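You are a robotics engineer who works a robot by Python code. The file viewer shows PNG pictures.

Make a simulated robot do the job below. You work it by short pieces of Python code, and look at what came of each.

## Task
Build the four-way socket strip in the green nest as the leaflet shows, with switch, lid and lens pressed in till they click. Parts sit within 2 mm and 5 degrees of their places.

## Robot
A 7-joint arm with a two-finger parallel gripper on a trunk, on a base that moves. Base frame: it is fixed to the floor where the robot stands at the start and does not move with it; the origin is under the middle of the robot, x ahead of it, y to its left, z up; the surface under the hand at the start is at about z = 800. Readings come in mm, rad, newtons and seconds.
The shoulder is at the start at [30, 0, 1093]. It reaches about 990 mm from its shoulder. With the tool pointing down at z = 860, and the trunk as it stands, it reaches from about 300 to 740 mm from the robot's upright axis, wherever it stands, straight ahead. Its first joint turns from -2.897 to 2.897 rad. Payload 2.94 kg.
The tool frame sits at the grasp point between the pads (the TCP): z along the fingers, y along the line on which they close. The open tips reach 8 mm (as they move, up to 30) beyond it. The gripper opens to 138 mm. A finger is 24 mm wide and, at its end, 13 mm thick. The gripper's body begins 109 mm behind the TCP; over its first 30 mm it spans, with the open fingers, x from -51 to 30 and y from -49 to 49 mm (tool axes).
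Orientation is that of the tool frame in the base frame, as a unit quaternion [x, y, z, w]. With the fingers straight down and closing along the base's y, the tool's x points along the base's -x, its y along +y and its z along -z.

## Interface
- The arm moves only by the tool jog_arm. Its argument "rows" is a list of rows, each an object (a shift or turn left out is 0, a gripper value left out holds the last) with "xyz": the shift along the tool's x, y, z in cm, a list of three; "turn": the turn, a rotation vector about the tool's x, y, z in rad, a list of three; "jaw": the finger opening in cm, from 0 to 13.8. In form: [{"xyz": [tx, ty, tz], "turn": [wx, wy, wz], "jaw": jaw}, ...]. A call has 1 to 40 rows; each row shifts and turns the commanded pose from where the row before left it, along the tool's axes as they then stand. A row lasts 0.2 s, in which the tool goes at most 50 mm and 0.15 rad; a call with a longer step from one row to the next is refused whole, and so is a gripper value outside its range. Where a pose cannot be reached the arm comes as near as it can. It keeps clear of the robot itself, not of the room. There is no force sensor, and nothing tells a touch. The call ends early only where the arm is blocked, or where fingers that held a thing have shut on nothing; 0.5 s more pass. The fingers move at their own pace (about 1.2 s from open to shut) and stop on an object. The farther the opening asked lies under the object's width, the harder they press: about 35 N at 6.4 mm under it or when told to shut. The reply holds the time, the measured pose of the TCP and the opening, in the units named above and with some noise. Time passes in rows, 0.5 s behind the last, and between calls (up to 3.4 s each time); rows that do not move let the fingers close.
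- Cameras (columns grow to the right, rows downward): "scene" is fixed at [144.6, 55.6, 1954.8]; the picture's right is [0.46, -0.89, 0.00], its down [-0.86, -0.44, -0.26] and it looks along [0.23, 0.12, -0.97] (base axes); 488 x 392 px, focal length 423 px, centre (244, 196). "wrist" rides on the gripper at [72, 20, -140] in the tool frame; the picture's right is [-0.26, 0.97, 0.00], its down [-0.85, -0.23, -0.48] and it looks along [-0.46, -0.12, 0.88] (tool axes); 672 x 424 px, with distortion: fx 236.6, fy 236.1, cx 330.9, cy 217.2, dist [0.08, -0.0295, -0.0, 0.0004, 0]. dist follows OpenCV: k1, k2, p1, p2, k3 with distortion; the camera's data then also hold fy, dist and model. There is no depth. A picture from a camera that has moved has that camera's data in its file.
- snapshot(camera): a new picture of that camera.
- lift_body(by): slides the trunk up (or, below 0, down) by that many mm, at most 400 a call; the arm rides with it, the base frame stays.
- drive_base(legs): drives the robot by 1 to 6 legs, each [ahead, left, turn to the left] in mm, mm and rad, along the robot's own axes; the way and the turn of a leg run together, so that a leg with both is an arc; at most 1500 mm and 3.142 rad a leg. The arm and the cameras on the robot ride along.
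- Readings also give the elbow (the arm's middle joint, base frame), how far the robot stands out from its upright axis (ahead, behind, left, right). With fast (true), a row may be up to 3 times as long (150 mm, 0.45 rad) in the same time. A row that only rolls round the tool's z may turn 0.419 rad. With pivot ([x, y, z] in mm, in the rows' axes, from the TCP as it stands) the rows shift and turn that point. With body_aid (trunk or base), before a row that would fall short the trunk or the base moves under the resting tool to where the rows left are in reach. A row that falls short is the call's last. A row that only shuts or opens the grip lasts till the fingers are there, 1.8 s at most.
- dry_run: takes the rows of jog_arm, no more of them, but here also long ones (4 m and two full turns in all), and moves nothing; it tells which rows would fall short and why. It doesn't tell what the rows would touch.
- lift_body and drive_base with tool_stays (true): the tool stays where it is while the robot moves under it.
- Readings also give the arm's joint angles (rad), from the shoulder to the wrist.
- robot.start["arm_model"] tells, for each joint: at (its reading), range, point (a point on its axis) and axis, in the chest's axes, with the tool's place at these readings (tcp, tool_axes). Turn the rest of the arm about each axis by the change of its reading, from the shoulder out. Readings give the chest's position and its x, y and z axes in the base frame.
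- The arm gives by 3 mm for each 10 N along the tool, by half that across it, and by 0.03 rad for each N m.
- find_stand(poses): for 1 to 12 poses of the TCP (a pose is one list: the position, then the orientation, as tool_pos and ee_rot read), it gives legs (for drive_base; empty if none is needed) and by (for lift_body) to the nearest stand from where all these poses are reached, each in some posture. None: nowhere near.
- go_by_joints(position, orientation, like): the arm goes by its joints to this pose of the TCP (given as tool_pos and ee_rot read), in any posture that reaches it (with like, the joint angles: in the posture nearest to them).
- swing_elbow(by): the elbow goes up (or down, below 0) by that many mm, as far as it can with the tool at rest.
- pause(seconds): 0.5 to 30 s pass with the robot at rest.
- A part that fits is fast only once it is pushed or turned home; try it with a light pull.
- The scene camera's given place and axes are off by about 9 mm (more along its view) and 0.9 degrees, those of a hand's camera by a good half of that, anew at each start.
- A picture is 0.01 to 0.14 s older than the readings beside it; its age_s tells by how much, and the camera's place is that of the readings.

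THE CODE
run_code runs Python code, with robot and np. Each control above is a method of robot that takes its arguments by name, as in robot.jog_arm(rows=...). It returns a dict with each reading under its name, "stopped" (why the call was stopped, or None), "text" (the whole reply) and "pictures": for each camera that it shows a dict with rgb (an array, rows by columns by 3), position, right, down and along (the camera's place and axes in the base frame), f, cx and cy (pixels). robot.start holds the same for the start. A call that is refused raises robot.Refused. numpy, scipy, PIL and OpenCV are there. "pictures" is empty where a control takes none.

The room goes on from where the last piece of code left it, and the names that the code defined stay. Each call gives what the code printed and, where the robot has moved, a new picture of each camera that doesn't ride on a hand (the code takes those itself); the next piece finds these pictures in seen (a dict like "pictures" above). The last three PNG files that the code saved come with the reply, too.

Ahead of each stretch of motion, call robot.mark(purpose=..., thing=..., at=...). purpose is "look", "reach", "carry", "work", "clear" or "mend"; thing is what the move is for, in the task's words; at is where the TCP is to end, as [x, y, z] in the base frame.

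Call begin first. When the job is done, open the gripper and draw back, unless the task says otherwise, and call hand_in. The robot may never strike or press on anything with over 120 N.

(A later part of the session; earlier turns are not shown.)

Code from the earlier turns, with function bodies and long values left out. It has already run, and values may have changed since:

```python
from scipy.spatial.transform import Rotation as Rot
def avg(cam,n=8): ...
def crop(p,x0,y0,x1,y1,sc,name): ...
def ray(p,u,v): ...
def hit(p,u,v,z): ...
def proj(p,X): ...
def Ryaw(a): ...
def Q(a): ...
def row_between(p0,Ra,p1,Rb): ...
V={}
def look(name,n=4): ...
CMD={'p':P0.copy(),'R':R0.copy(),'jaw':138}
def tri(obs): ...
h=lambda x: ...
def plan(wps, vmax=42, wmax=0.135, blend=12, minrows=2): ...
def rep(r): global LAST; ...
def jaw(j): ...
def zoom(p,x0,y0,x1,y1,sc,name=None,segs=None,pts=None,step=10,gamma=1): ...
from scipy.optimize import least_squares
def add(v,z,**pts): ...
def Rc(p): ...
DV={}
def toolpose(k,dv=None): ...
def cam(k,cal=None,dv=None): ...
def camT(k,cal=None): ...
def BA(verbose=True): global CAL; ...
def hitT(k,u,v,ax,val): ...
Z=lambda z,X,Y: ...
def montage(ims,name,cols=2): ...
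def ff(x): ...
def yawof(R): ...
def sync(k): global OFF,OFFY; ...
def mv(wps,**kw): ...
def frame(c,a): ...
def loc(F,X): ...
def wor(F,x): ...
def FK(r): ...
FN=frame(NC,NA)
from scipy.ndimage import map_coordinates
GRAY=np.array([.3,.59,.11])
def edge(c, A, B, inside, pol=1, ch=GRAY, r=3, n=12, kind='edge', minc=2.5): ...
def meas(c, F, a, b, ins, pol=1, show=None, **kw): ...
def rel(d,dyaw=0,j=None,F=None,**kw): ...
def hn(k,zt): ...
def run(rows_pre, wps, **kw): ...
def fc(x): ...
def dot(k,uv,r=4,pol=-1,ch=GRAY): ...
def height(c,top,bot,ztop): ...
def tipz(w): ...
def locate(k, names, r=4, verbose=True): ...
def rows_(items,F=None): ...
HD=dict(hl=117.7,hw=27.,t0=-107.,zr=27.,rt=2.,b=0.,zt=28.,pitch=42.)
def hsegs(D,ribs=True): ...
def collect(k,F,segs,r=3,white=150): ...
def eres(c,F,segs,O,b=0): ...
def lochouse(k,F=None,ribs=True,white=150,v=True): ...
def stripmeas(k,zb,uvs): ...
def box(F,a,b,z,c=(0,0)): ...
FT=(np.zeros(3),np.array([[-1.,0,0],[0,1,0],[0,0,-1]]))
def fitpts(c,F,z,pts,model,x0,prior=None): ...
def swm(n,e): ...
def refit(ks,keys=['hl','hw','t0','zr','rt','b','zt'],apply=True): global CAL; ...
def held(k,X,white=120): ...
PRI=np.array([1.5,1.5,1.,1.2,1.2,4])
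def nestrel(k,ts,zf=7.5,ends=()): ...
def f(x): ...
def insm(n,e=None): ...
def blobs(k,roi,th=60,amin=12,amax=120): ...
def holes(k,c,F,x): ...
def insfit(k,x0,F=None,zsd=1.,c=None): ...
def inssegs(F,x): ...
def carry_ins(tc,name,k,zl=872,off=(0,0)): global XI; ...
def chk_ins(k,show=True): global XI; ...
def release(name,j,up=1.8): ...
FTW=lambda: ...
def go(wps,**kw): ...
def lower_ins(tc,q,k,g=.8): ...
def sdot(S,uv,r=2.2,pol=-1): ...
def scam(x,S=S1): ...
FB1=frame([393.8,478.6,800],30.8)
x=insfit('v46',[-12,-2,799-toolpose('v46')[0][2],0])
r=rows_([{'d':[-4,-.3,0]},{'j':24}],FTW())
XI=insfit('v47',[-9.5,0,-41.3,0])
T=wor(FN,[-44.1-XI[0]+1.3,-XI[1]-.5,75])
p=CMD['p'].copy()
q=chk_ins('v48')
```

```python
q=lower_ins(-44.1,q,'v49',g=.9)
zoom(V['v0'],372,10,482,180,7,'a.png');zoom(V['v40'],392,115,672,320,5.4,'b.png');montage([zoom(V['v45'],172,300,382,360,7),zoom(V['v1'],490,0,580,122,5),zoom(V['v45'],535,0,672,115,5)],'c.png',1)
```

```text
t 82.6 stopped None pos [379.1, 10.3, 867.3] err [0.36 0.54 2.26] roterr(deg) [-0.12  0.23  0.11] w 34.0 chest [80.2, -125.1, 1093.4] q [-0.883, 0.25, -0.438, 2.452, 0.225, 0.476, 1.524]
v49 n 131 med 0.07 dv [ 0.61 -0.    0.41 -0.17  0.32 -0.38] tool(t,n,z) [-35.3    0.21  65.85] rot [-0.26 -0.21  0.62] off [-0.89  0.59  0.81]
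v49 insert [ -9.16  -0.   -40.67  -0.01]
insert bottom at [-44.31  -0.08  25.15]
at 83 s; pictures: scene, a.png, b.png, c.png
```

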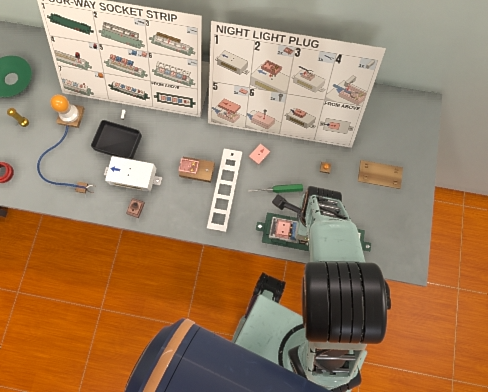

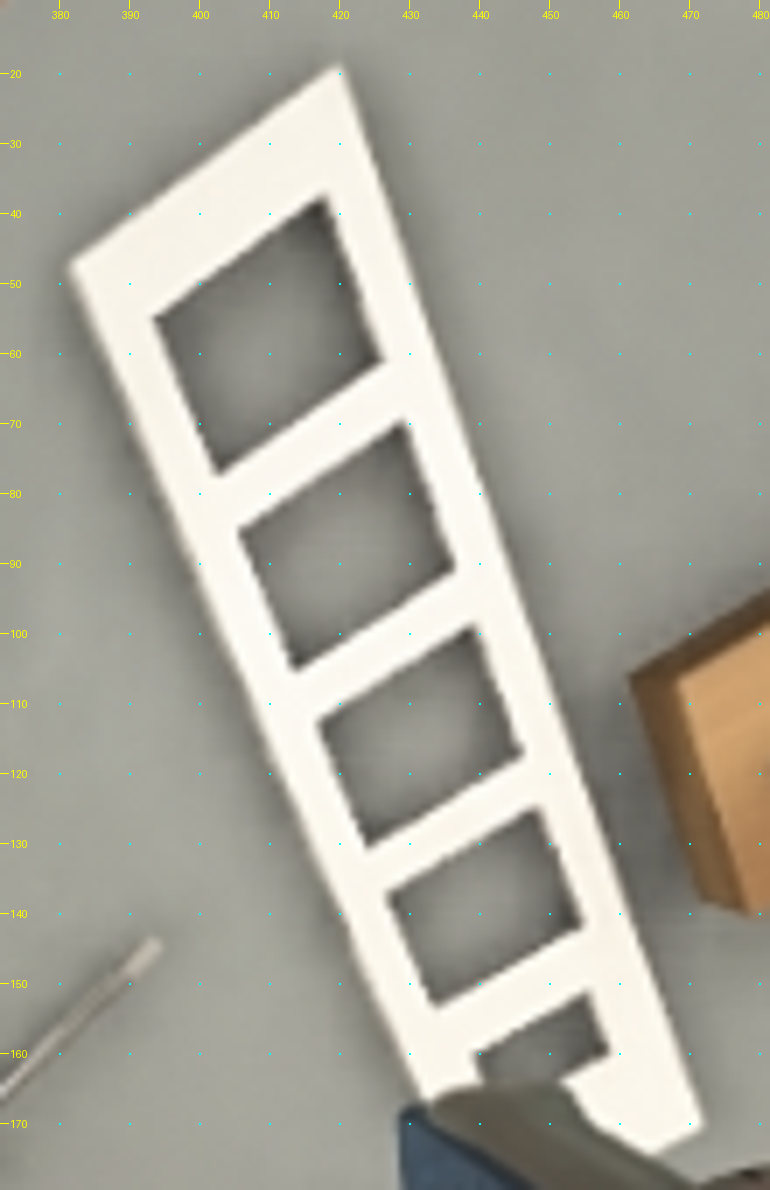

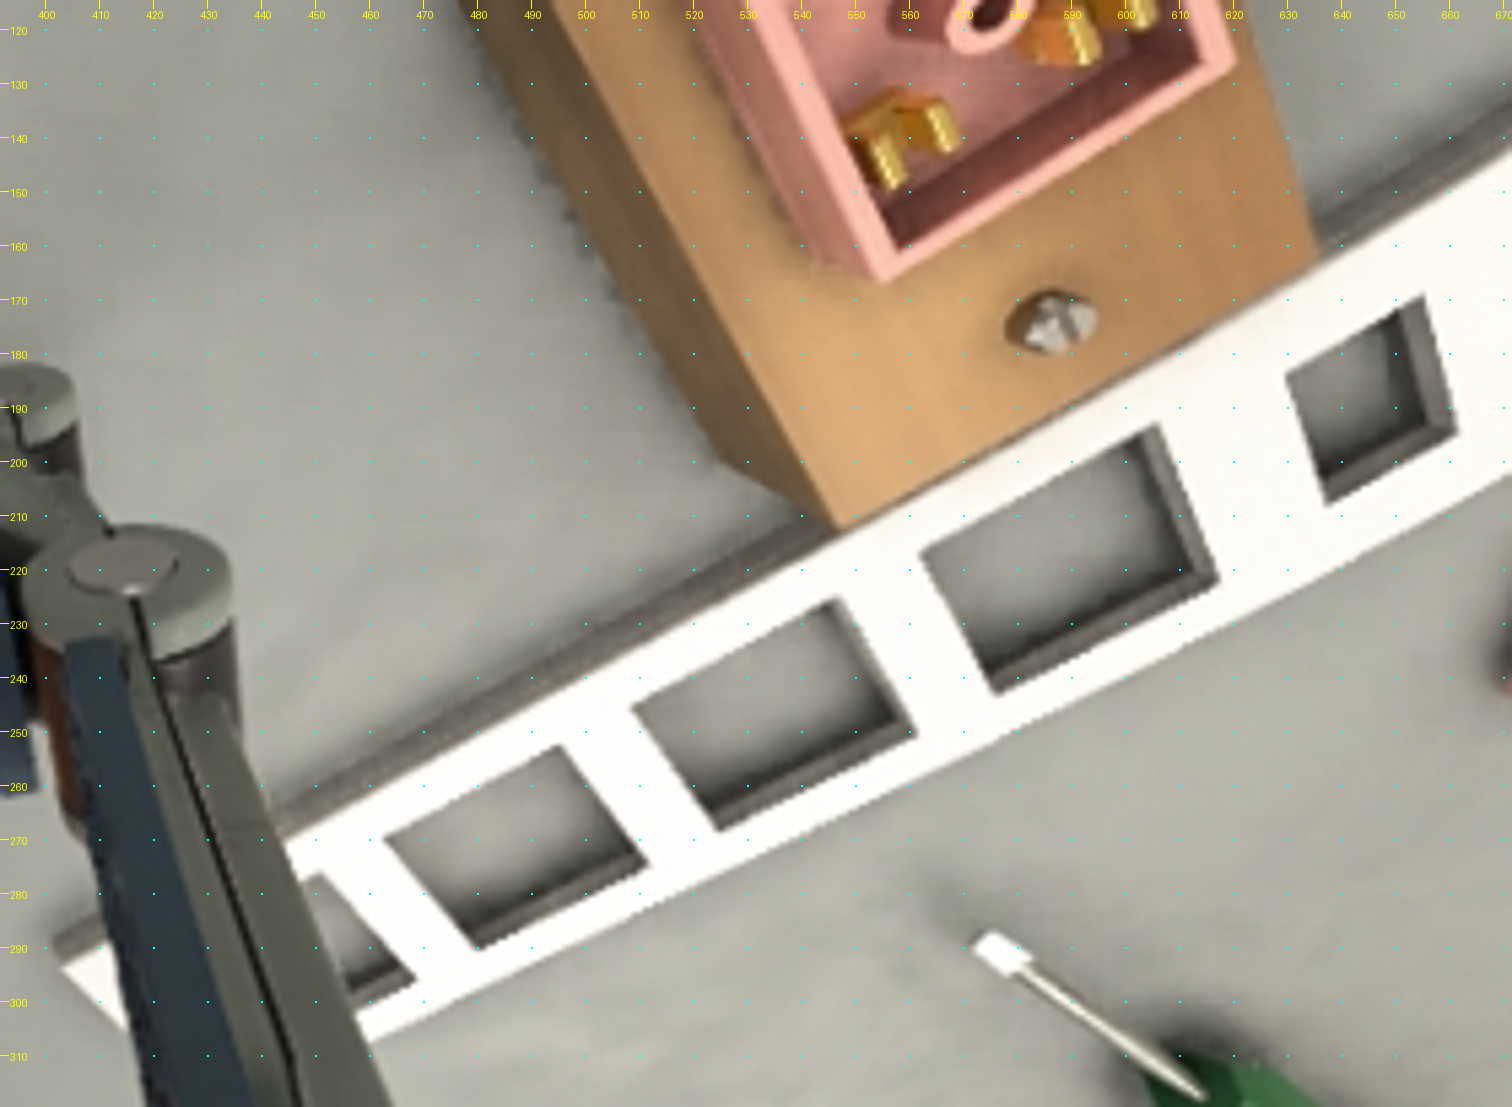

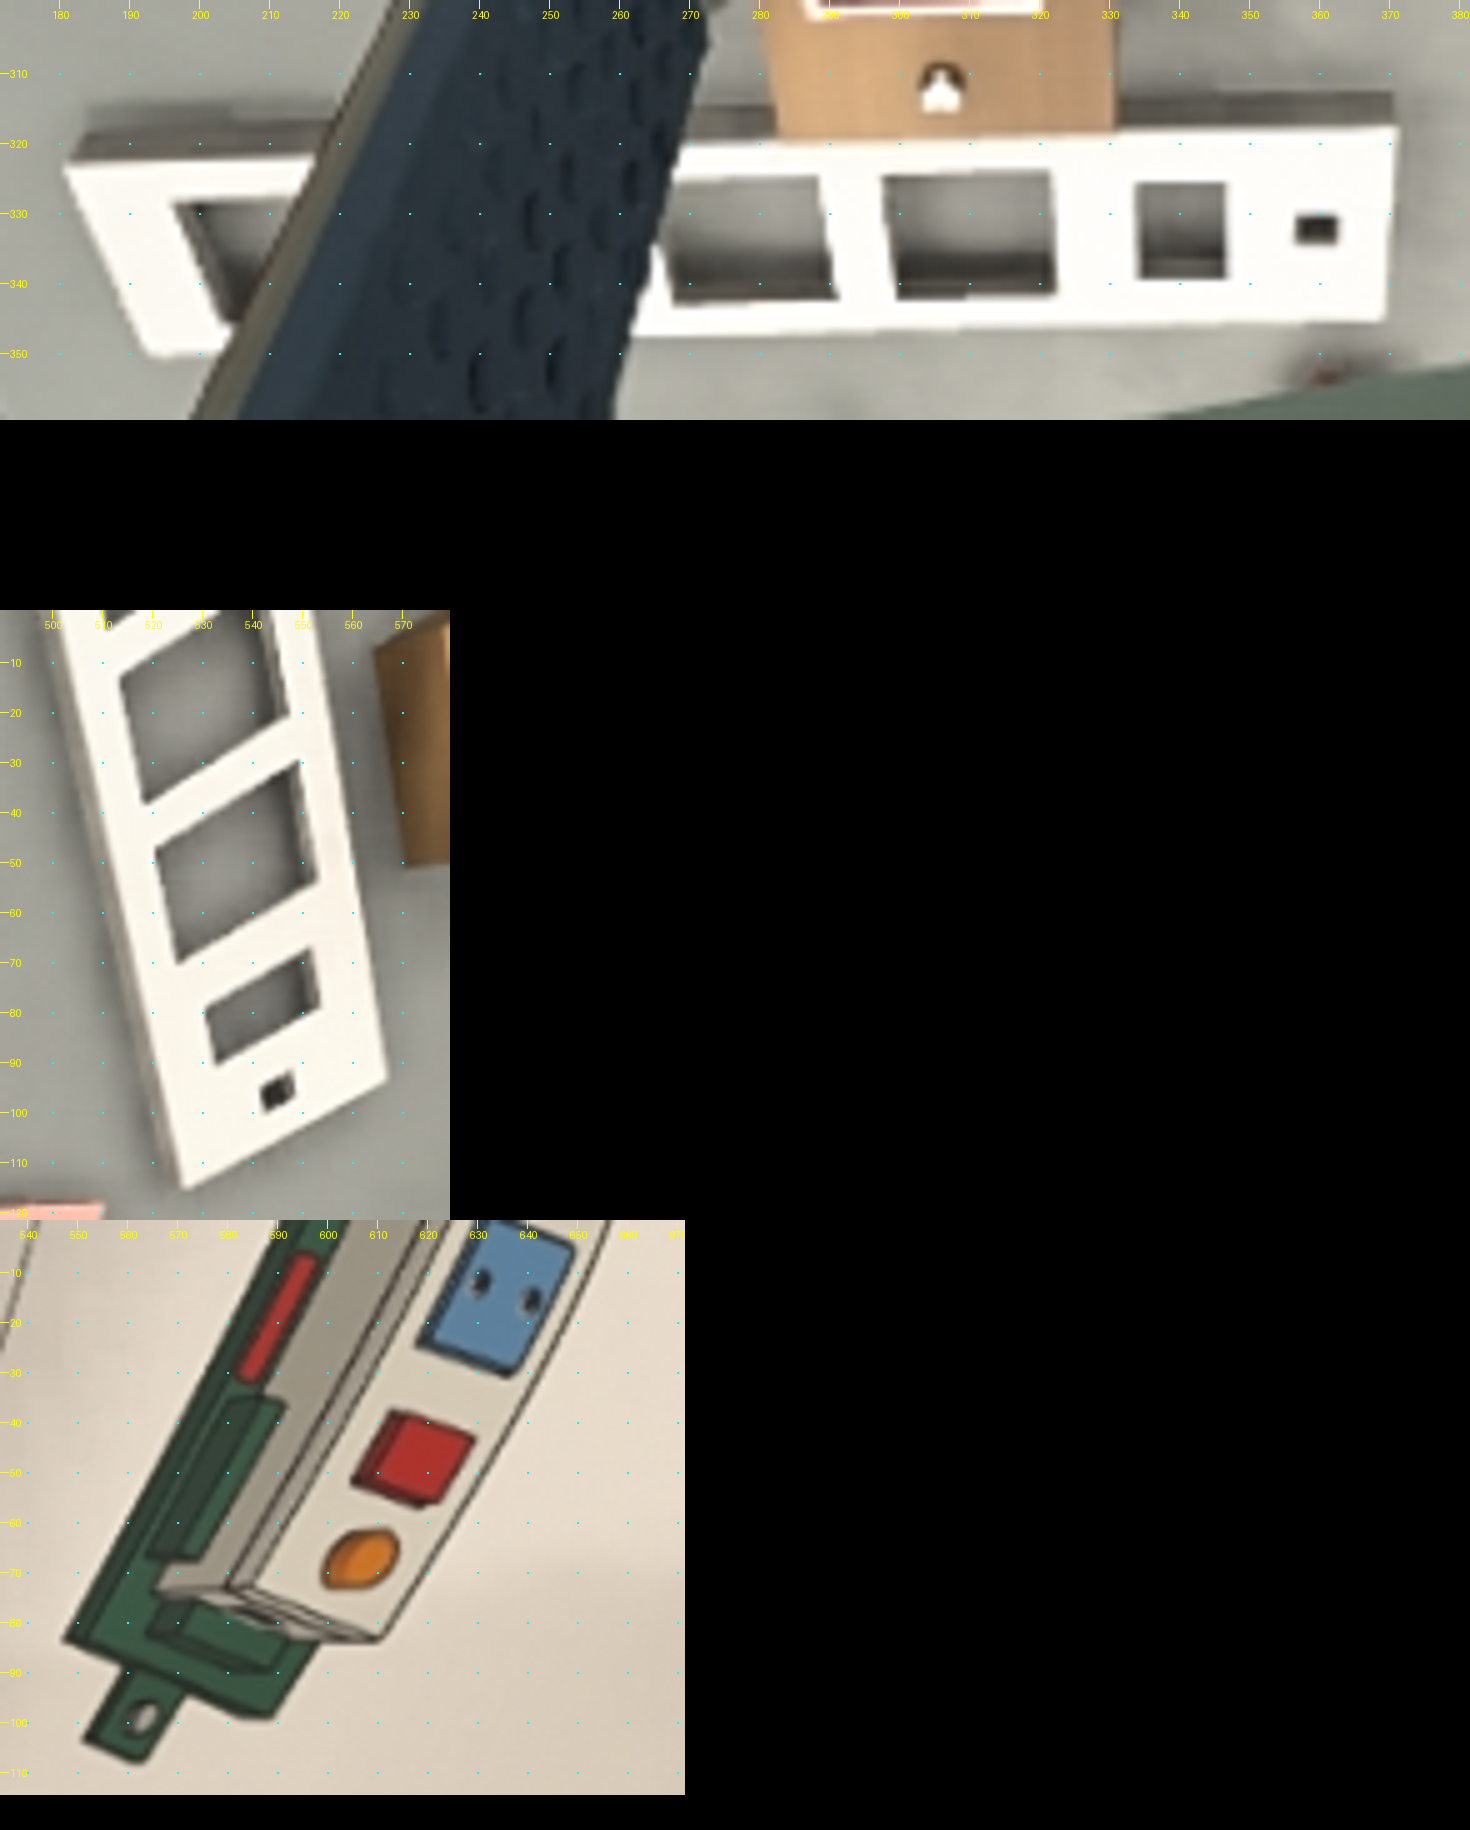

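```python
LD=dict(hl=118.,hw=27.,w0=-86.1,wa=15.5,wb=17.5,s0=78.5,sa=9.,sb=14.,l0=104.,la=3.5,b=0.)
def rect(c,a,b,n,z=0,sg=1,m=2):
    S=[]
    for s in(-1,1):
        S.append(([c-a+m,s*b,z],[c+a-m,s*b,z],[0,-s*sg,0],max(2,int(n*a/b))));S.append(([c+s*a,-b+m,z],[c+s*a,b-m,z],[-s*sg,0,0],n))
    return S
def lsegs(D):
    S=rect(0,D['hl'],D['hw'],12)
    for i in range(4):S+=rect(D['w0']+42*i,D['wa'],D['wb'],8,sg=-1,m=3)
    return S+rect(D['s0'],D['sa'],D['sb'],6,sg=-1,m=3)+rect(D['l0'],D['la'],D['la'],2,sg=-1,m=2.7)
c0=cam('v0');z=(372,10,7)
a,b,c_=[hit(c0,*Z(z,*q),810) for q in[(66,263),(342,60),(707,1126)]];d=c_-b
LX=np.r_[(a+c_)[:2]/2,np.degrees(np.arctan2(d[0],-d[1])),810]
LX[3]=tri([(c0,*Z(z,707,1126)),(cam('v45'),*Z((172,300,7),1399,126))])[0][2];print(LX)
ks=['v0','v1','v40','v45'];keys=['w0','wa','wb','s0','sa','sb','l0','la','b','hl','hw']
FLf=lambda x:frame([x[0],x[1],x[3]],x[2])
DV0={k:DV.get(k,np.zeros(6)).copy() for k in ks}
for r_ in(4,3,2,1.5):
    Os=[collect(k,FLf(LX),lsegs(LD),r_,185) for k in ks];m=4+len(keys)
    def f(x):
        D=dict(LD);D.update(zip(keys,x[4:]));r=[]
        for i,k in enumerate(ks):
            dv=x[m+6*i:][:6];r+=[eres(cam(k,None,dv),FLf(x),lsegs(D),Os[i],D['b'])/.25,(dv-DV0[k])/np.array([.8,.8,.6,1.5,1.5,1.5])]
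        return np.r_[np.concatenate(r),D['b']/.3,(D['hl']-118)/.3,(D['hw']-27)/.3]
    s=least_squares(f,np.r_[LX,[LD[q] for q in keys],np.concatenate([DV.get(k,np.zeros(6)) for k in ks])],loss='soft_l1',f_scale=2)
    LX=s.x[:4];LD.update(zip(keys,map(float,s.x[4:])))
    for i,k in enumerate(ks):DV[k]=s.x[m+6*i:][:6]
print(LX,{k:round(v,2) for k,v in LD.items()},[len(o) for o in Os],np.median(abs(s.fun))*.25,[DV[k] for k in ks])
FL=FLf(LX);c=cam('v40');z=(392,115,5.4)
print('outer side',height(c,Z(z,60,966),Z(z,50,938),LX[3])[:2],'window side',height(c,Z(z,1219,581),Z(z,1187,566),LX[3])[:2],height(c,Z(z,1458,433),Z(z,1426,421),LX[3])[:2])
print('outer side',height(cam('v45'),Z((172,300,7),1399,126),Z((172,300,7),1393,91),LX[3])[:2],height(cam('v45'),Z((172,300,7),62,165),Z((172,300,7),83,133),LX[3])[:2])
print('wood foot',loc(FL,hit(c,*Z(z,717,460),799)),loc(FL,hit(c0,*Z((372,10,7),700,900),799)),'top',loc(FL,tri([(c,*Z(z,838,530)),(c0,*Z((372,10,7),750,916))])[0]))
```

```text
[394.63 250.7  106.62 805.52]
[395.31 253.1  106.71 806.39] {'hl': 117.46, 'hw': 26.71, 'w0': -85.95, 'wa': 15.53, 'wb': 17.54, 's0': 79.0, 'sa': 8.63, 'sb': 13.67, 'l0': 104.01, 'la': 4.2, 'b': 0.07} [244, 152, 204, 191] 0.1285999185333626 [array([-0.59,  0.4 ,  0.13,  0.13, -0.34,  0.92]), array([ 0.27,  0.38,  0.38,  1.45, -0.1 ,  0.3 ]), array([ 0.6 , -0.99,  0.26, -3.43, -0.49, -1.33]), array([-0.15, -0.16, -0.4 , -0.97, -0.54,  0.49])]
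outer side (np.float64(6.85), array([-0.04,  0.01])) window side (np.float64(4.71), array([ 0.04, -0.08])) (np.float64(4.22), array([-0.  ,  0.01]))
outer side (np.float64(7.33), array([-0.07,  0.01])) (np.float64(6.49), array([-0.02, -0.02]))
wood foot [11.56 44.5  -7.39] [67.54 42.48 -7.39] top [36.42 37.23 19.82]
at 83 s; pictures: none, as the robot has not moved
```

```python
release('second blue socket insert',42,1.2)
look('v50');lochouse('v50',white=120)
for t in(-86.1,-44.1,-2.1):insfit('v50',[t,0,25.3,0],FN,.3)
nestrel('v50',[(-128,-115),(-65,-55)])
T=wor(FL,[-6,0,0]);T[2]=842
robot.mark(purpose='reach',thing='lid',at=[float(T[0]),float(T[1]),831.])
T=T-[1,.7,0];p=CMD['p'].copy()
go([([p[0],p[1],893],None,42),([T[0],T[1],878],LX[2],64),(T,LX[2],64)],vmax=42,blend=8,wmax=.145)
look('v51');sync('v51')
def lidfit(k,x0,white=150,tilt=1.5,zsd=1.):
    # lid top face in the tool frame: t,n,z, rot (deg)
    c=camT(k);segs=lsegs(LD);g=c['rgb'].astype(float).min(2);x=np.array(x0,float)
    G=lambda x:(wor(FT,x[:3]),FT[1]@Rot.from_rotvec(np.radians(x[3:])).as_matrix())
    for r in(5,3,1.5):
        F=G(x);O=[]
        for i,(a,b,ins,n) in enumerate(segs):
            for uv,nr,fr,gg in edge(c,wor(F,a),wor(F,b),F[1]@np.array(ins,float),1,r=r,n=n,minc=6):
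                q=uv+1.6*nr
                if map_coordinates(g,[[q[1]],[q[0]]],order=1)[0]>white:O.append((i,fr,*uv,*nr))
        O=np.array(O)
        s=least_squares(lambda x:np.r_[eres(c,G(x),segs,O,LD['b'])/.2,(x[3:5]-x0[3:5])/tilt,(x[2]-x0[2])/zsd],x,loss='soft_l1' if r>2 else 'cauchy',f_scale=1.5);x=s.x
    print(k,'lid in tool',x,'n',len(O),'med %.2f'%(np.median(abs(s.fun))*.2));return x,O,G(x)
XL,O,_=lidfit('v51',[6,0,LX[3]-toolpose('v51')[0][2],0,0,0],tilt=.1)
zoom(V['v51'],200,0,470,320,4.2,'a.png',pts=O[:,2:4],step=20)
```

```text
t 83.2 stopped None pos [377.8, 10.9, 867.0] err [-0.94  1.14  0.76] roterr(deg) [-0.09  0.07  0.11] w 41.8 chest [80.2, -125.1, 1093.3] q [-0.887, 0.246, -0.44, 2.452, 0.222, 0.478, 1.529]
v50 n 139 med 0.06 dv [-0.34 -0.03 -0.36  1.48  0.06 -0.4 ] tool(t,n,z) [-35.22   0.06  66.38] rot [-0.14 -0.14  0.57] off [-0.81  0.45  0.14]
v50 insert [-85.72  -0.4   25.17   0.15]
v50 insert [-44.56   0.17  25.2    0.71]
v50 insert [-2.32  0.18 25.19  0.12]
v50 nest t -128 mid 0.74 w 82.83 (-40.68 42.16)
v50 nest t -65 mid 0.72 w 82.88 (-40.72 42.17)
t 86.6 stopped None pos [390.5, 252.5, 841.6] err [ 1.94  1.82 -0.4 ] roterr(deg) [ 0.08  0.24 -0.38] w 63.9 chest [80.1, -125.2, 1093.2] q [-0.963, 0.595, -0.037, 1.897, 0.04, 0.651, 0.614]
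v51 tool [389.52 252.24 840.9 ] yaw 106.52 off [ 0.95  1.57 -1.1 ] rot off [ 0.13  0.16 -0.18]
v51 lid in tool [  6.6   -0.83 -35.55   0.    -0.15   0.1 ] n 257 med 0.08
at 87 s; pictures: scene, a.png
```

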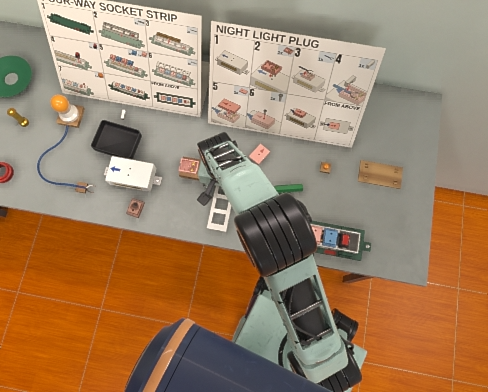

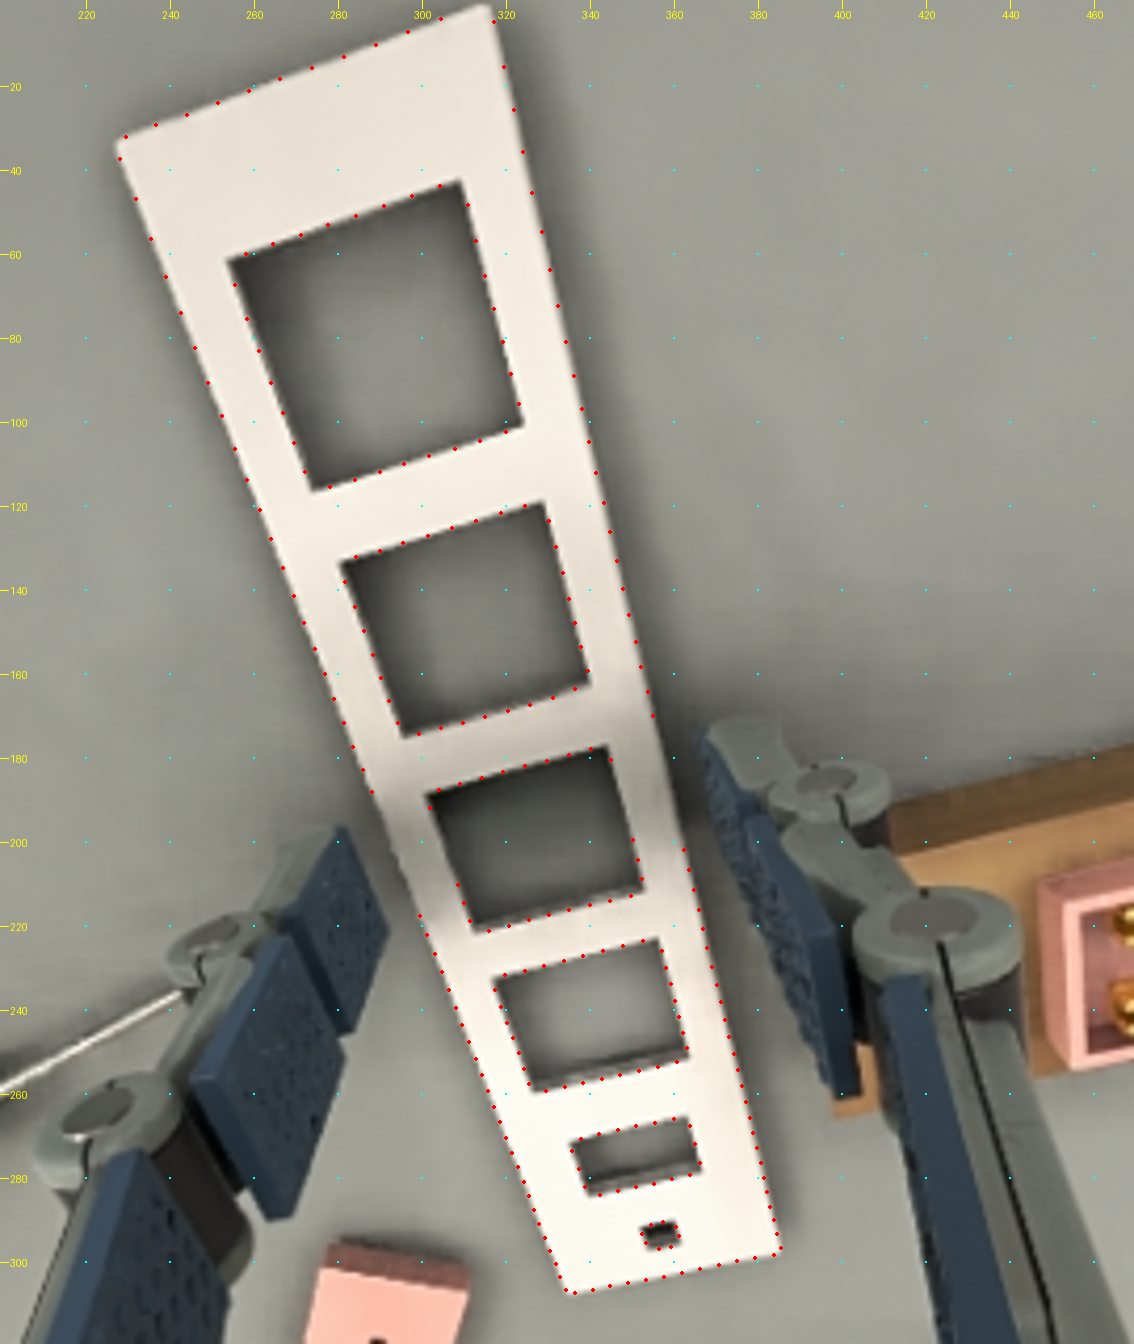

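```python
keys=['w0','wa','wb','s0','sa','sb','l0','la','hl','hw'];LD['b']=HD['b']
G=lambda x:(wor(FT,x[:3]),FT[1]@Rot.from_rotvec(np.radians(x[3:6])).as_matrix())
def f(x):
    D=dict(LD);D.update(zip(keys,x[6:]));return np.r_[eres(camT('v51'),G(x),lsegs(D),O,D['b'])/.2,x[3:5]/.15,(D['hl']-118)/.1]
s=least_squares(f,np.r_[XL,[LD[q] for q in keys]],loss='soft_l1',f_scale=1.5);LD.update(zip(keys,map(float,s.x[6:])));print(s.x[:6],{k:round(v,2) for k,v in LD.items()},np.median(abs(s.fun))*.2)
r=rows_([{'d':[.6,-.5,-3.5],'r':[0,0,.1]},{'d':[.4,-.2,-4.2]},{'d':[0,0,-2.5]},{},{'j':44}],FTW())
look('v52');sync('v52');XL,O,_=lidfit('v52',[5.6,0,-25.8,0,-.15,0],tilt=.3)
zoom(V['v52'],200,0,470,330,4.2,'a.png',pts=O[:,2:4],step=20)
```

```text
[  6.64  -0.84 -35.65  -0.06  -0.17   0.11] {'hl': 117.61, 'hw': 26.83, 'w0': -85.98, 'wa': 15.48, 'wb': 17.49, 's0': 79.15, 'sa': 8.54, 'sb': 13.47, 'l0': 104.27, 'la': 3.93, 'b': -0.12} 0.05968878052691411
t 88.2 stopped None pos [390.3, 251.7, 830.9] err [ 0.58  1.41 -0.9 ] roterr(deg) [0.21 0.15 0.1 ] w 53.7 chest [80.2, -125.2, 1093.2] q [-0.958, 0.618, -0.033, 1.899, 0.038, 0.627, 0.604]
v52 tool [391.67 250.78 831.34] yaw 106.99 off [ 1.95  0.49 -0.46] rot off [0.02 0.05 0.18]
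v52 lid in tool [  5.59  -0.11 -24.79  -0.15  -0.12  -0.32] n 248 med 0.08
at 88 s; pictures: scene, a.png
```

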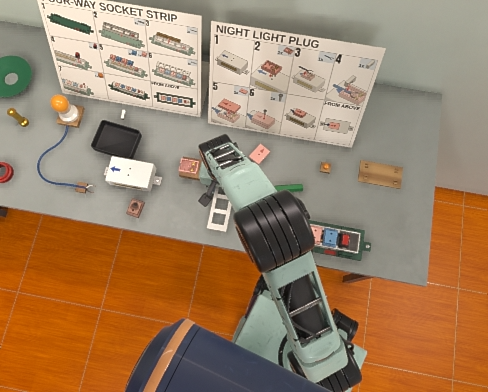

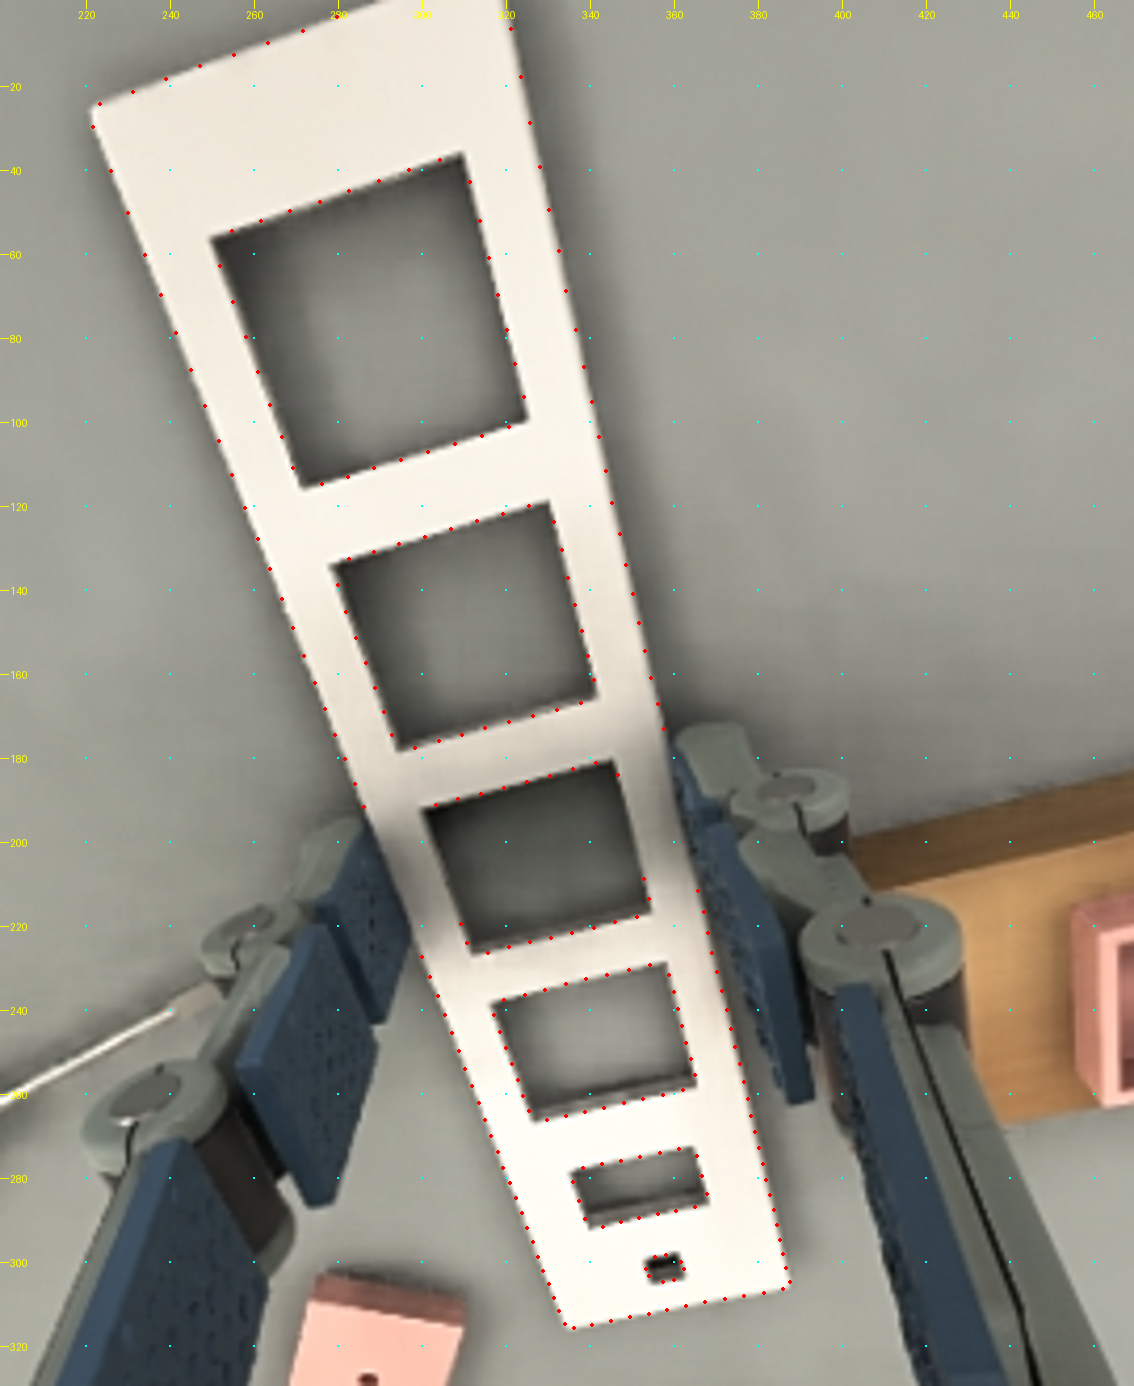

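```python
RC=np.array([1,0,0.])
for k in['v29','v42','v44','v50']:
    c=cam(k);zr_=42.8
    l=meas(c,FN,[71,-8,zr_],[71,8,zr_],[1,0,0],ch=GRAY,r=2);r_=meas(c,FN,[86.5,-8,zr_],[86.5,8,zr_],[-1,0,0],ch=GRAY,r=2);a=meas(c,FN,[74,-12.5,zr_],[83,-12.5,zr_],[0,1,0],ch=GRAY,r=2);b=meas(c,FN,[74,12.5,zr_],[83,12.5,zr_],[0,-1,0],ch=GRAY,r=2)
    print(k,'rocker t %.2f..%.2f mid %.2f  n %.2f..%.2f mid %.2f'%(l,r_,(l+r_)/2,a,b,(a+b)/2))
T=wor(FN,[-.3-XL[0]+1.0,-XL[1]-.5,78.3])
robot.mark(purpose='carry',thing='lid',at=[float(T[0]),float(T[1]),862.])
p=CMD['p'].copy()
go([([p[0],p[1],880],None,None),([T[0],T[1],900],17.05,None),(T,17.05,None)],vmax=32,blend=8,wmax=.13)
look('v53');sync('v53');XL,O,GL=lidfit('v53',XL,tilt=.5)
zoom(V['v53'],200,0,470,330,4.2,'a.png',step=20)
```

```text
v29 rocker t 71.23..85.58 mid 78.41  n -12.35..11.77 mid -0.29
v42 rocker t 71.69..85.14 mid 78.41  n -11.18..11.41 mid 0.12
v44 rocker t 71.10..85.06 mid 78.08  n -11.14..11.52 mid 0.19
v50 rocker t 70.87..84.71 mid 77.79  n -11.12..11.69 mid 0.29
t 92.0 stopped None pos [388.2, -17.8, 875.9] err [ 1.    0.72 -2.4 ] roterr(deg) [-0.44  0.18 -0.12] w 53.7 chest [80.3, -125.2, 1093.2] q [-0.822, 0.208, -0.475, 2.456, 0.182, 0.513, 1.47]
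v53 tool [388.76 -18.91 877.  ] yaw 16.94 off [ 1.55 -0.39 -1.3 ] rot off [-0.38  0.13 -0.11]
v53 lid in tool [  5.57  -0.01 -24.76   0.05  -0.12  -0.33] n 266 med 0.09
at 92 s; pictures: scene, a.png
```

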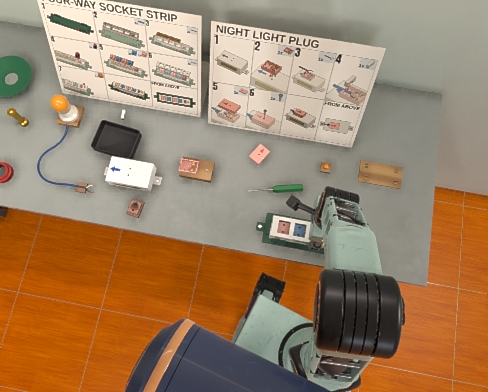

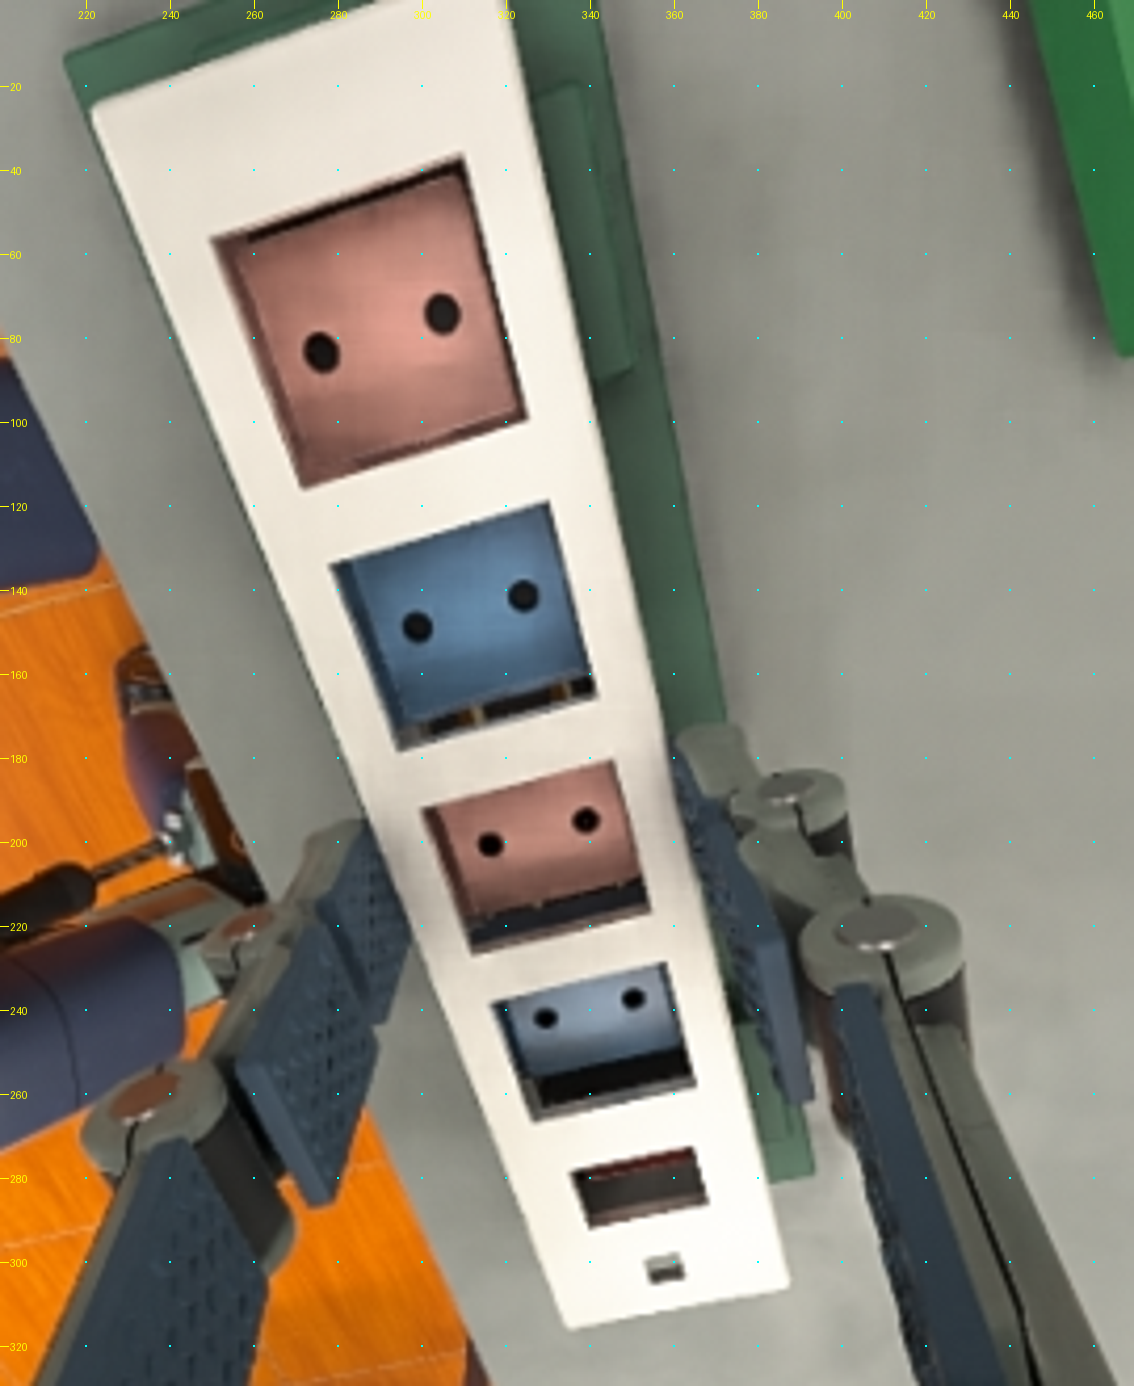

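```python
INS=[[-85.8,-.41,25.2,.05],[-44.5,.1,25.2,.7],[-2.1,.19,25.2,.1],[39.8,-.41,25.2,-.5]]
def locins(k,which=(0,1,2,3)):
    DV.setdefault(k,np.zeros(6));X=[];U=[]
    for i in which:
        x=INS[i];R=Rot.from_rotvec([0,0,np.radians(x[3])]).as_matrix();c=cam(k)
        H=holes(k,c,FN,x);Xs=[wor(FN,np.array(x[:3])+R@insm(n)) for n in('hN','hF')]
        rr=max(np.linalg.norm(proj(c,Xs[0]+2.3*FN[1][:,a])[0]-proj(c,Xs[0])[0]) for a in(0,1))+2
        U+=[dot(k,h_,rr) for h_ in H];X+=Xs
    s=least_squares(lambda d:np.r_[(proj(cam(k,None,d),X)-U).ravel()/.2,d/PRI],DV[k],loss='soft_l1',f_scale=2);DV[k]=s.x
    pt,Rt=toolpose(k);print(k,'res',s.fun[:-6]*.2,'dv',s.x,'tool',loc(FN,pt),'off',FN[1].T@(pt-V[k]['cmd'][0]))
def lidrel(k):
    global XL
    locins(k);XL,O,GL=lidfit(k,XL,tilt=.5);pt,Rt=toolpose(k)
    for t in(-118,-86,0,79,118):print('  lid t',t,'->',loc(FN,pt+Rt@wor(GL,[t,0,0]))-[t,0,0])
    print('  rot',np.degrees(Rot.from_matrix(FN[1].T@Rt@GL[1]).as_rotvec()))
lidrel('v53');nestrel('v53',[(-100,-70),(-60,-45)])
```

```text
v53 res [-0.02  0.05 -0.   -0.04 -0.04  0.   -0.   -0.04  0.04 -0.07  0.08  0.02
 -0.04 -0.03 -0.03  0.12] dv [-0.74  0.85  0.86 -0.03 -0.04 -0.09] tool [-5.1   0.52 77.85] off [-0.21  0.91 -0.45]
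v53 lid in tool [  5.56  -0.01 -24.75   0.04  -0.12  -0.33] n 266 med 0.09
  lid t -118 -> [ 0.61  0.57 52.21]
  lid t -86 -> [ 0.61  0.53 52.46]
  lid t 0 -> [ 0.6   0.43 53.13]
  lid t 79 -> [ 0.6   0.34 53.75]
  lid t 118 -> [ 0.6   0.3  54.05]
  rot [-0.19 -0.45 -0.07]
v53 nest t -100 mid 0.33 w 83.81 (-41.58 42.24)
v53 nest t -60 mid 0.32 w 83.91 (-41.63 42.28)
at 92 s; pictures: none, as the robot has not moved
```

```python
rows_([{'d':[-.5,-.25,-2.3],'r':[.08,.22,0]},{'d':[-.3,-.15,-2.2],'r':[.05,.15,0]}])
look('v54');lidrel('v54')
```

```text
t 92.8 stopped None pos [387.3, -17.2, 872.8] err [ 0.71  0.67 -1.  ] roterr(deg) [-0.12 -0.19 -0.13] w 53.7 chest [80.3, -125.1, 1093.2] q [-0.803, 0.218, -0.461, 2.464, 0.215, 0.489, 1.435]
v54 res [-0.02 -0.    0.02  0.01 -0.    0.02  0.01 -0.01  0.01  0.02  0.01 -0.05
  0.   -0.07 -0.03  0.07] dv [ 0.04  0.28 -0.2   0.02 -0.01 -0.52] tool [-5.87  0.43 73.01] off [-0.18  1.22 -0.79]
v54 lid in tool [  5.58  -0.03 -24.74  -0.22  -0.1   -0.33] n 266 med 0.10
  lid t -118 -> [-0.34  0.5  48.31]
  lid t -86 -> [-0.34  0.49 48.29]
  lid t 0 -> [-0.34  0.47 48.25]
  lid t 79 -> [-0.34  0.44 48.21]
  lid t 118 -> [-0.34  0.43 48.19]
  rot [-0.13  0.03 -0.02]
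at 93 s; pictures: scene
```

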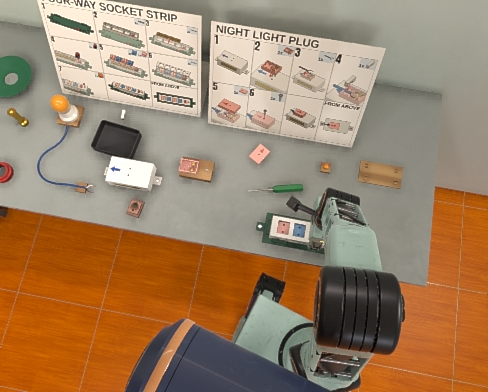

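```python
rows_([{'d':[0,-.6,-.8]},{'d':[0,0,-1.7]},{'d':[0,0,-2.5]},{'d':[0,0,-2.5]},{'d':[0,0,-2]}])
look('v55');lidrel('v55')
zoom(V['v55'],200,0,470,330,4.2,'a.png',step=20)
```

```text
t 94.2 stopped None pos [387.7, -17.0, 866.4] err [1.68 1.04 2.1 ] roterr(deg) [ 0.16  0.18 -0.12] w 53.7 chest [79.9, -125.3, 1093.7] q [-0.819, 0.244, -0.483, 2.464, 0.271, 0.475, 1.379]
v55 res [-0.03  0.2  -0.05  0.12 -0.01 -0.44 -0.01 -0.62  0.3   0.07  0.31  0.01
 -0.25  0.   -0.18  0.4 ] dv [ 0.61 -0.04  0.56 -0.54 -0.22 -2.27] tool [-5.95  0.53 67.27] off [-0.26  1.92  2.97]
v55 lid in tool [  5.68  -0.05 -24.58  -0.24   1.13  -0.32] n 265 med 0.12
  lid t -118 -> [-0.46  0.75 46.11]
  lid t -86 -> [-0.47  0.67 45.17]
  lid t 0 -> [-0.51  0.43 42.64]
  lid t 79 -> [-0.54  0.22 40.31]
  lid t 118 -> [-0.56  0.11 39.17]
  rot [-0.38  1.69 -0.15]
at 94 s; pictures: scene, a.png
```

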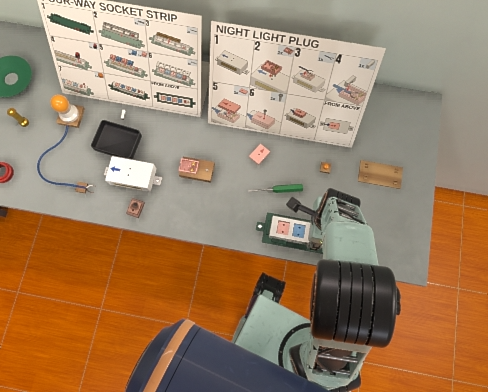

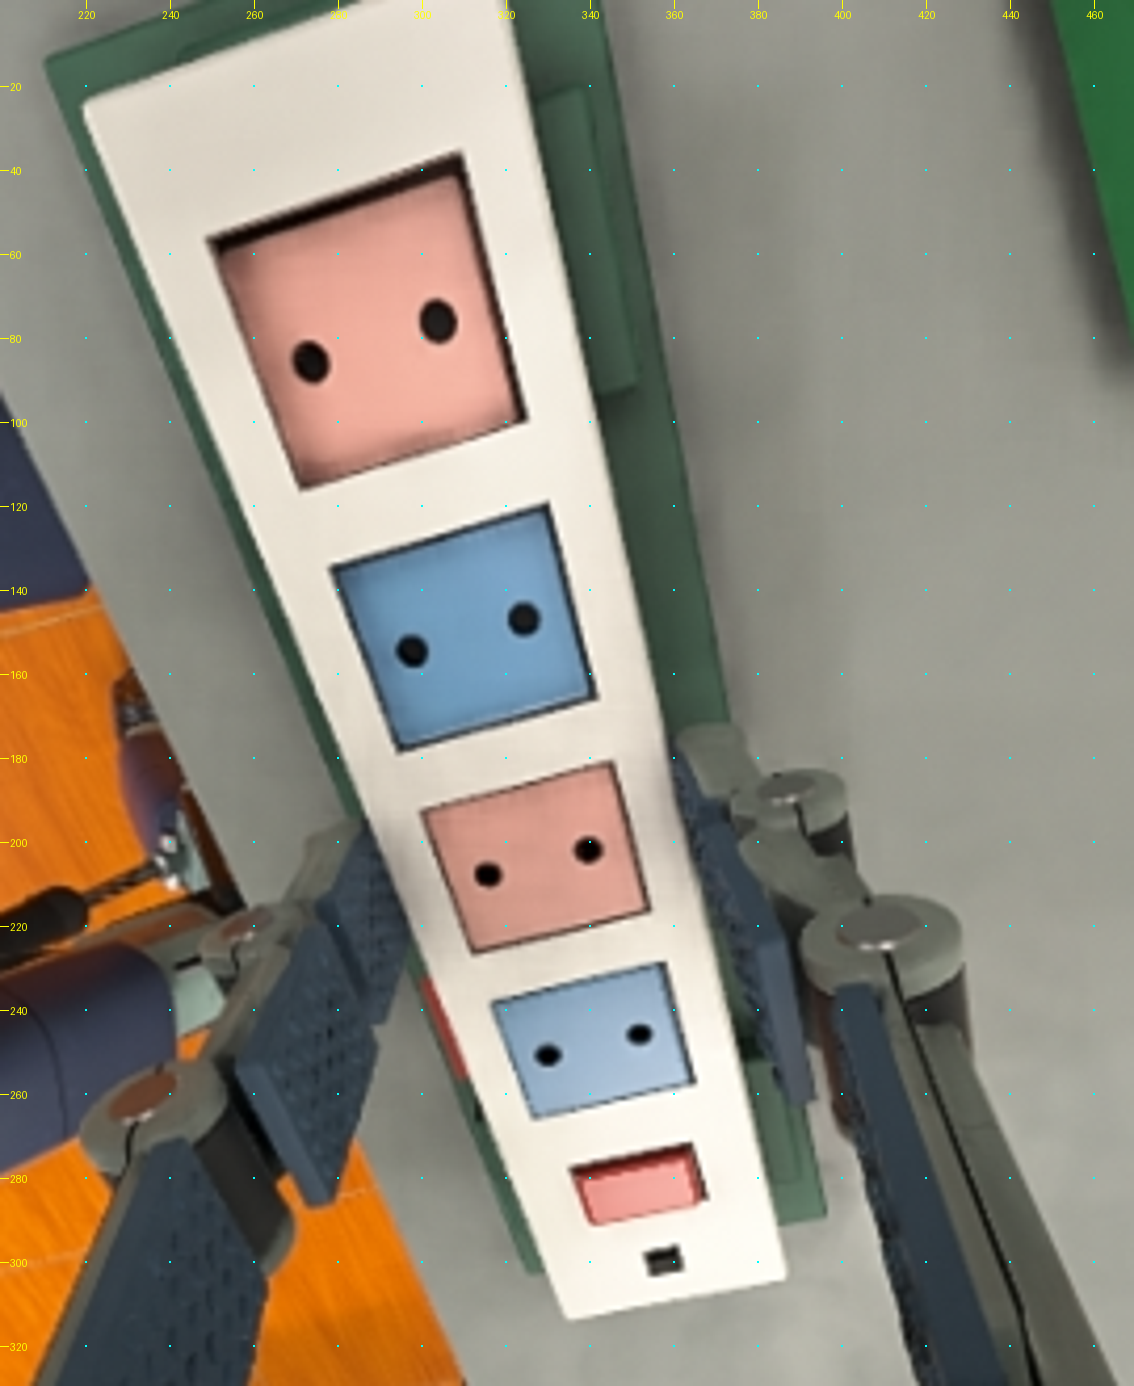

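```python
rows_([{'d':[0,0,2.5]},{'d':[.2,0,1.7],'r':[0,0,.1]},{'d':[.35,-.1,0],'r':[0,0,.2]}])
look('v56');lidrel('v56')
for x in INS:insfit('v56',x,FN,.2)
zoom(V['v56'],200,0,470,330,4.2,'a.png',step=20)
```

```text
t 95.1 stopped None pos [386.6, -17.4, 869.0] err [0.52 1.19 0.5 ] roterr(deg) [ 0.02 -0.   -0.1 ] w 53.7 chest [80.2, -125.2, 1093.6] q [-0.822, 0.237, -0.485, 2.466, 0.262, 0.476, 1.382]
v56 res [-0.04  0.24 -0.04  0.13 -0.06 -0.49 -0.   -0.75  0.32  0.    0.42 -0.05
 -0.24  0.15 -0.22  0.37] dv [ 0.6  -0.34  1.19 -0.71 -0.23 -1.89] tool [-5.85 -0.02 68.44] off [-0.71  1.47 -0.06]
v56 lid in tool [  5.65  -0.01 -24.69  -0.53   1.11  -0.33] n 265 med 0.08
  lid t -118 -> [-0.34 -0.42 46.89]
  lid t -86 -> [-0.36 -0.28 46.03]
  lid t 0 -> [-0.39  0.08 43.71]
  lid t 79 -> [-0.42  0.42 41.57]
  lid t 118 -> [-0.43  0.59 40.52]
  rot [-0.4   1.55  0.25]
v56 insert [-85.88  -0.35  25.18  -0.11]
v56 insert [-44.09  -0.    25.17   0.28]
v56 insert [-2.14 -0.1  25.17  0.07]
v56 insert [39.59 -0.16 25.21  0.14]
at 95 s; pictures: scene, a.png
```

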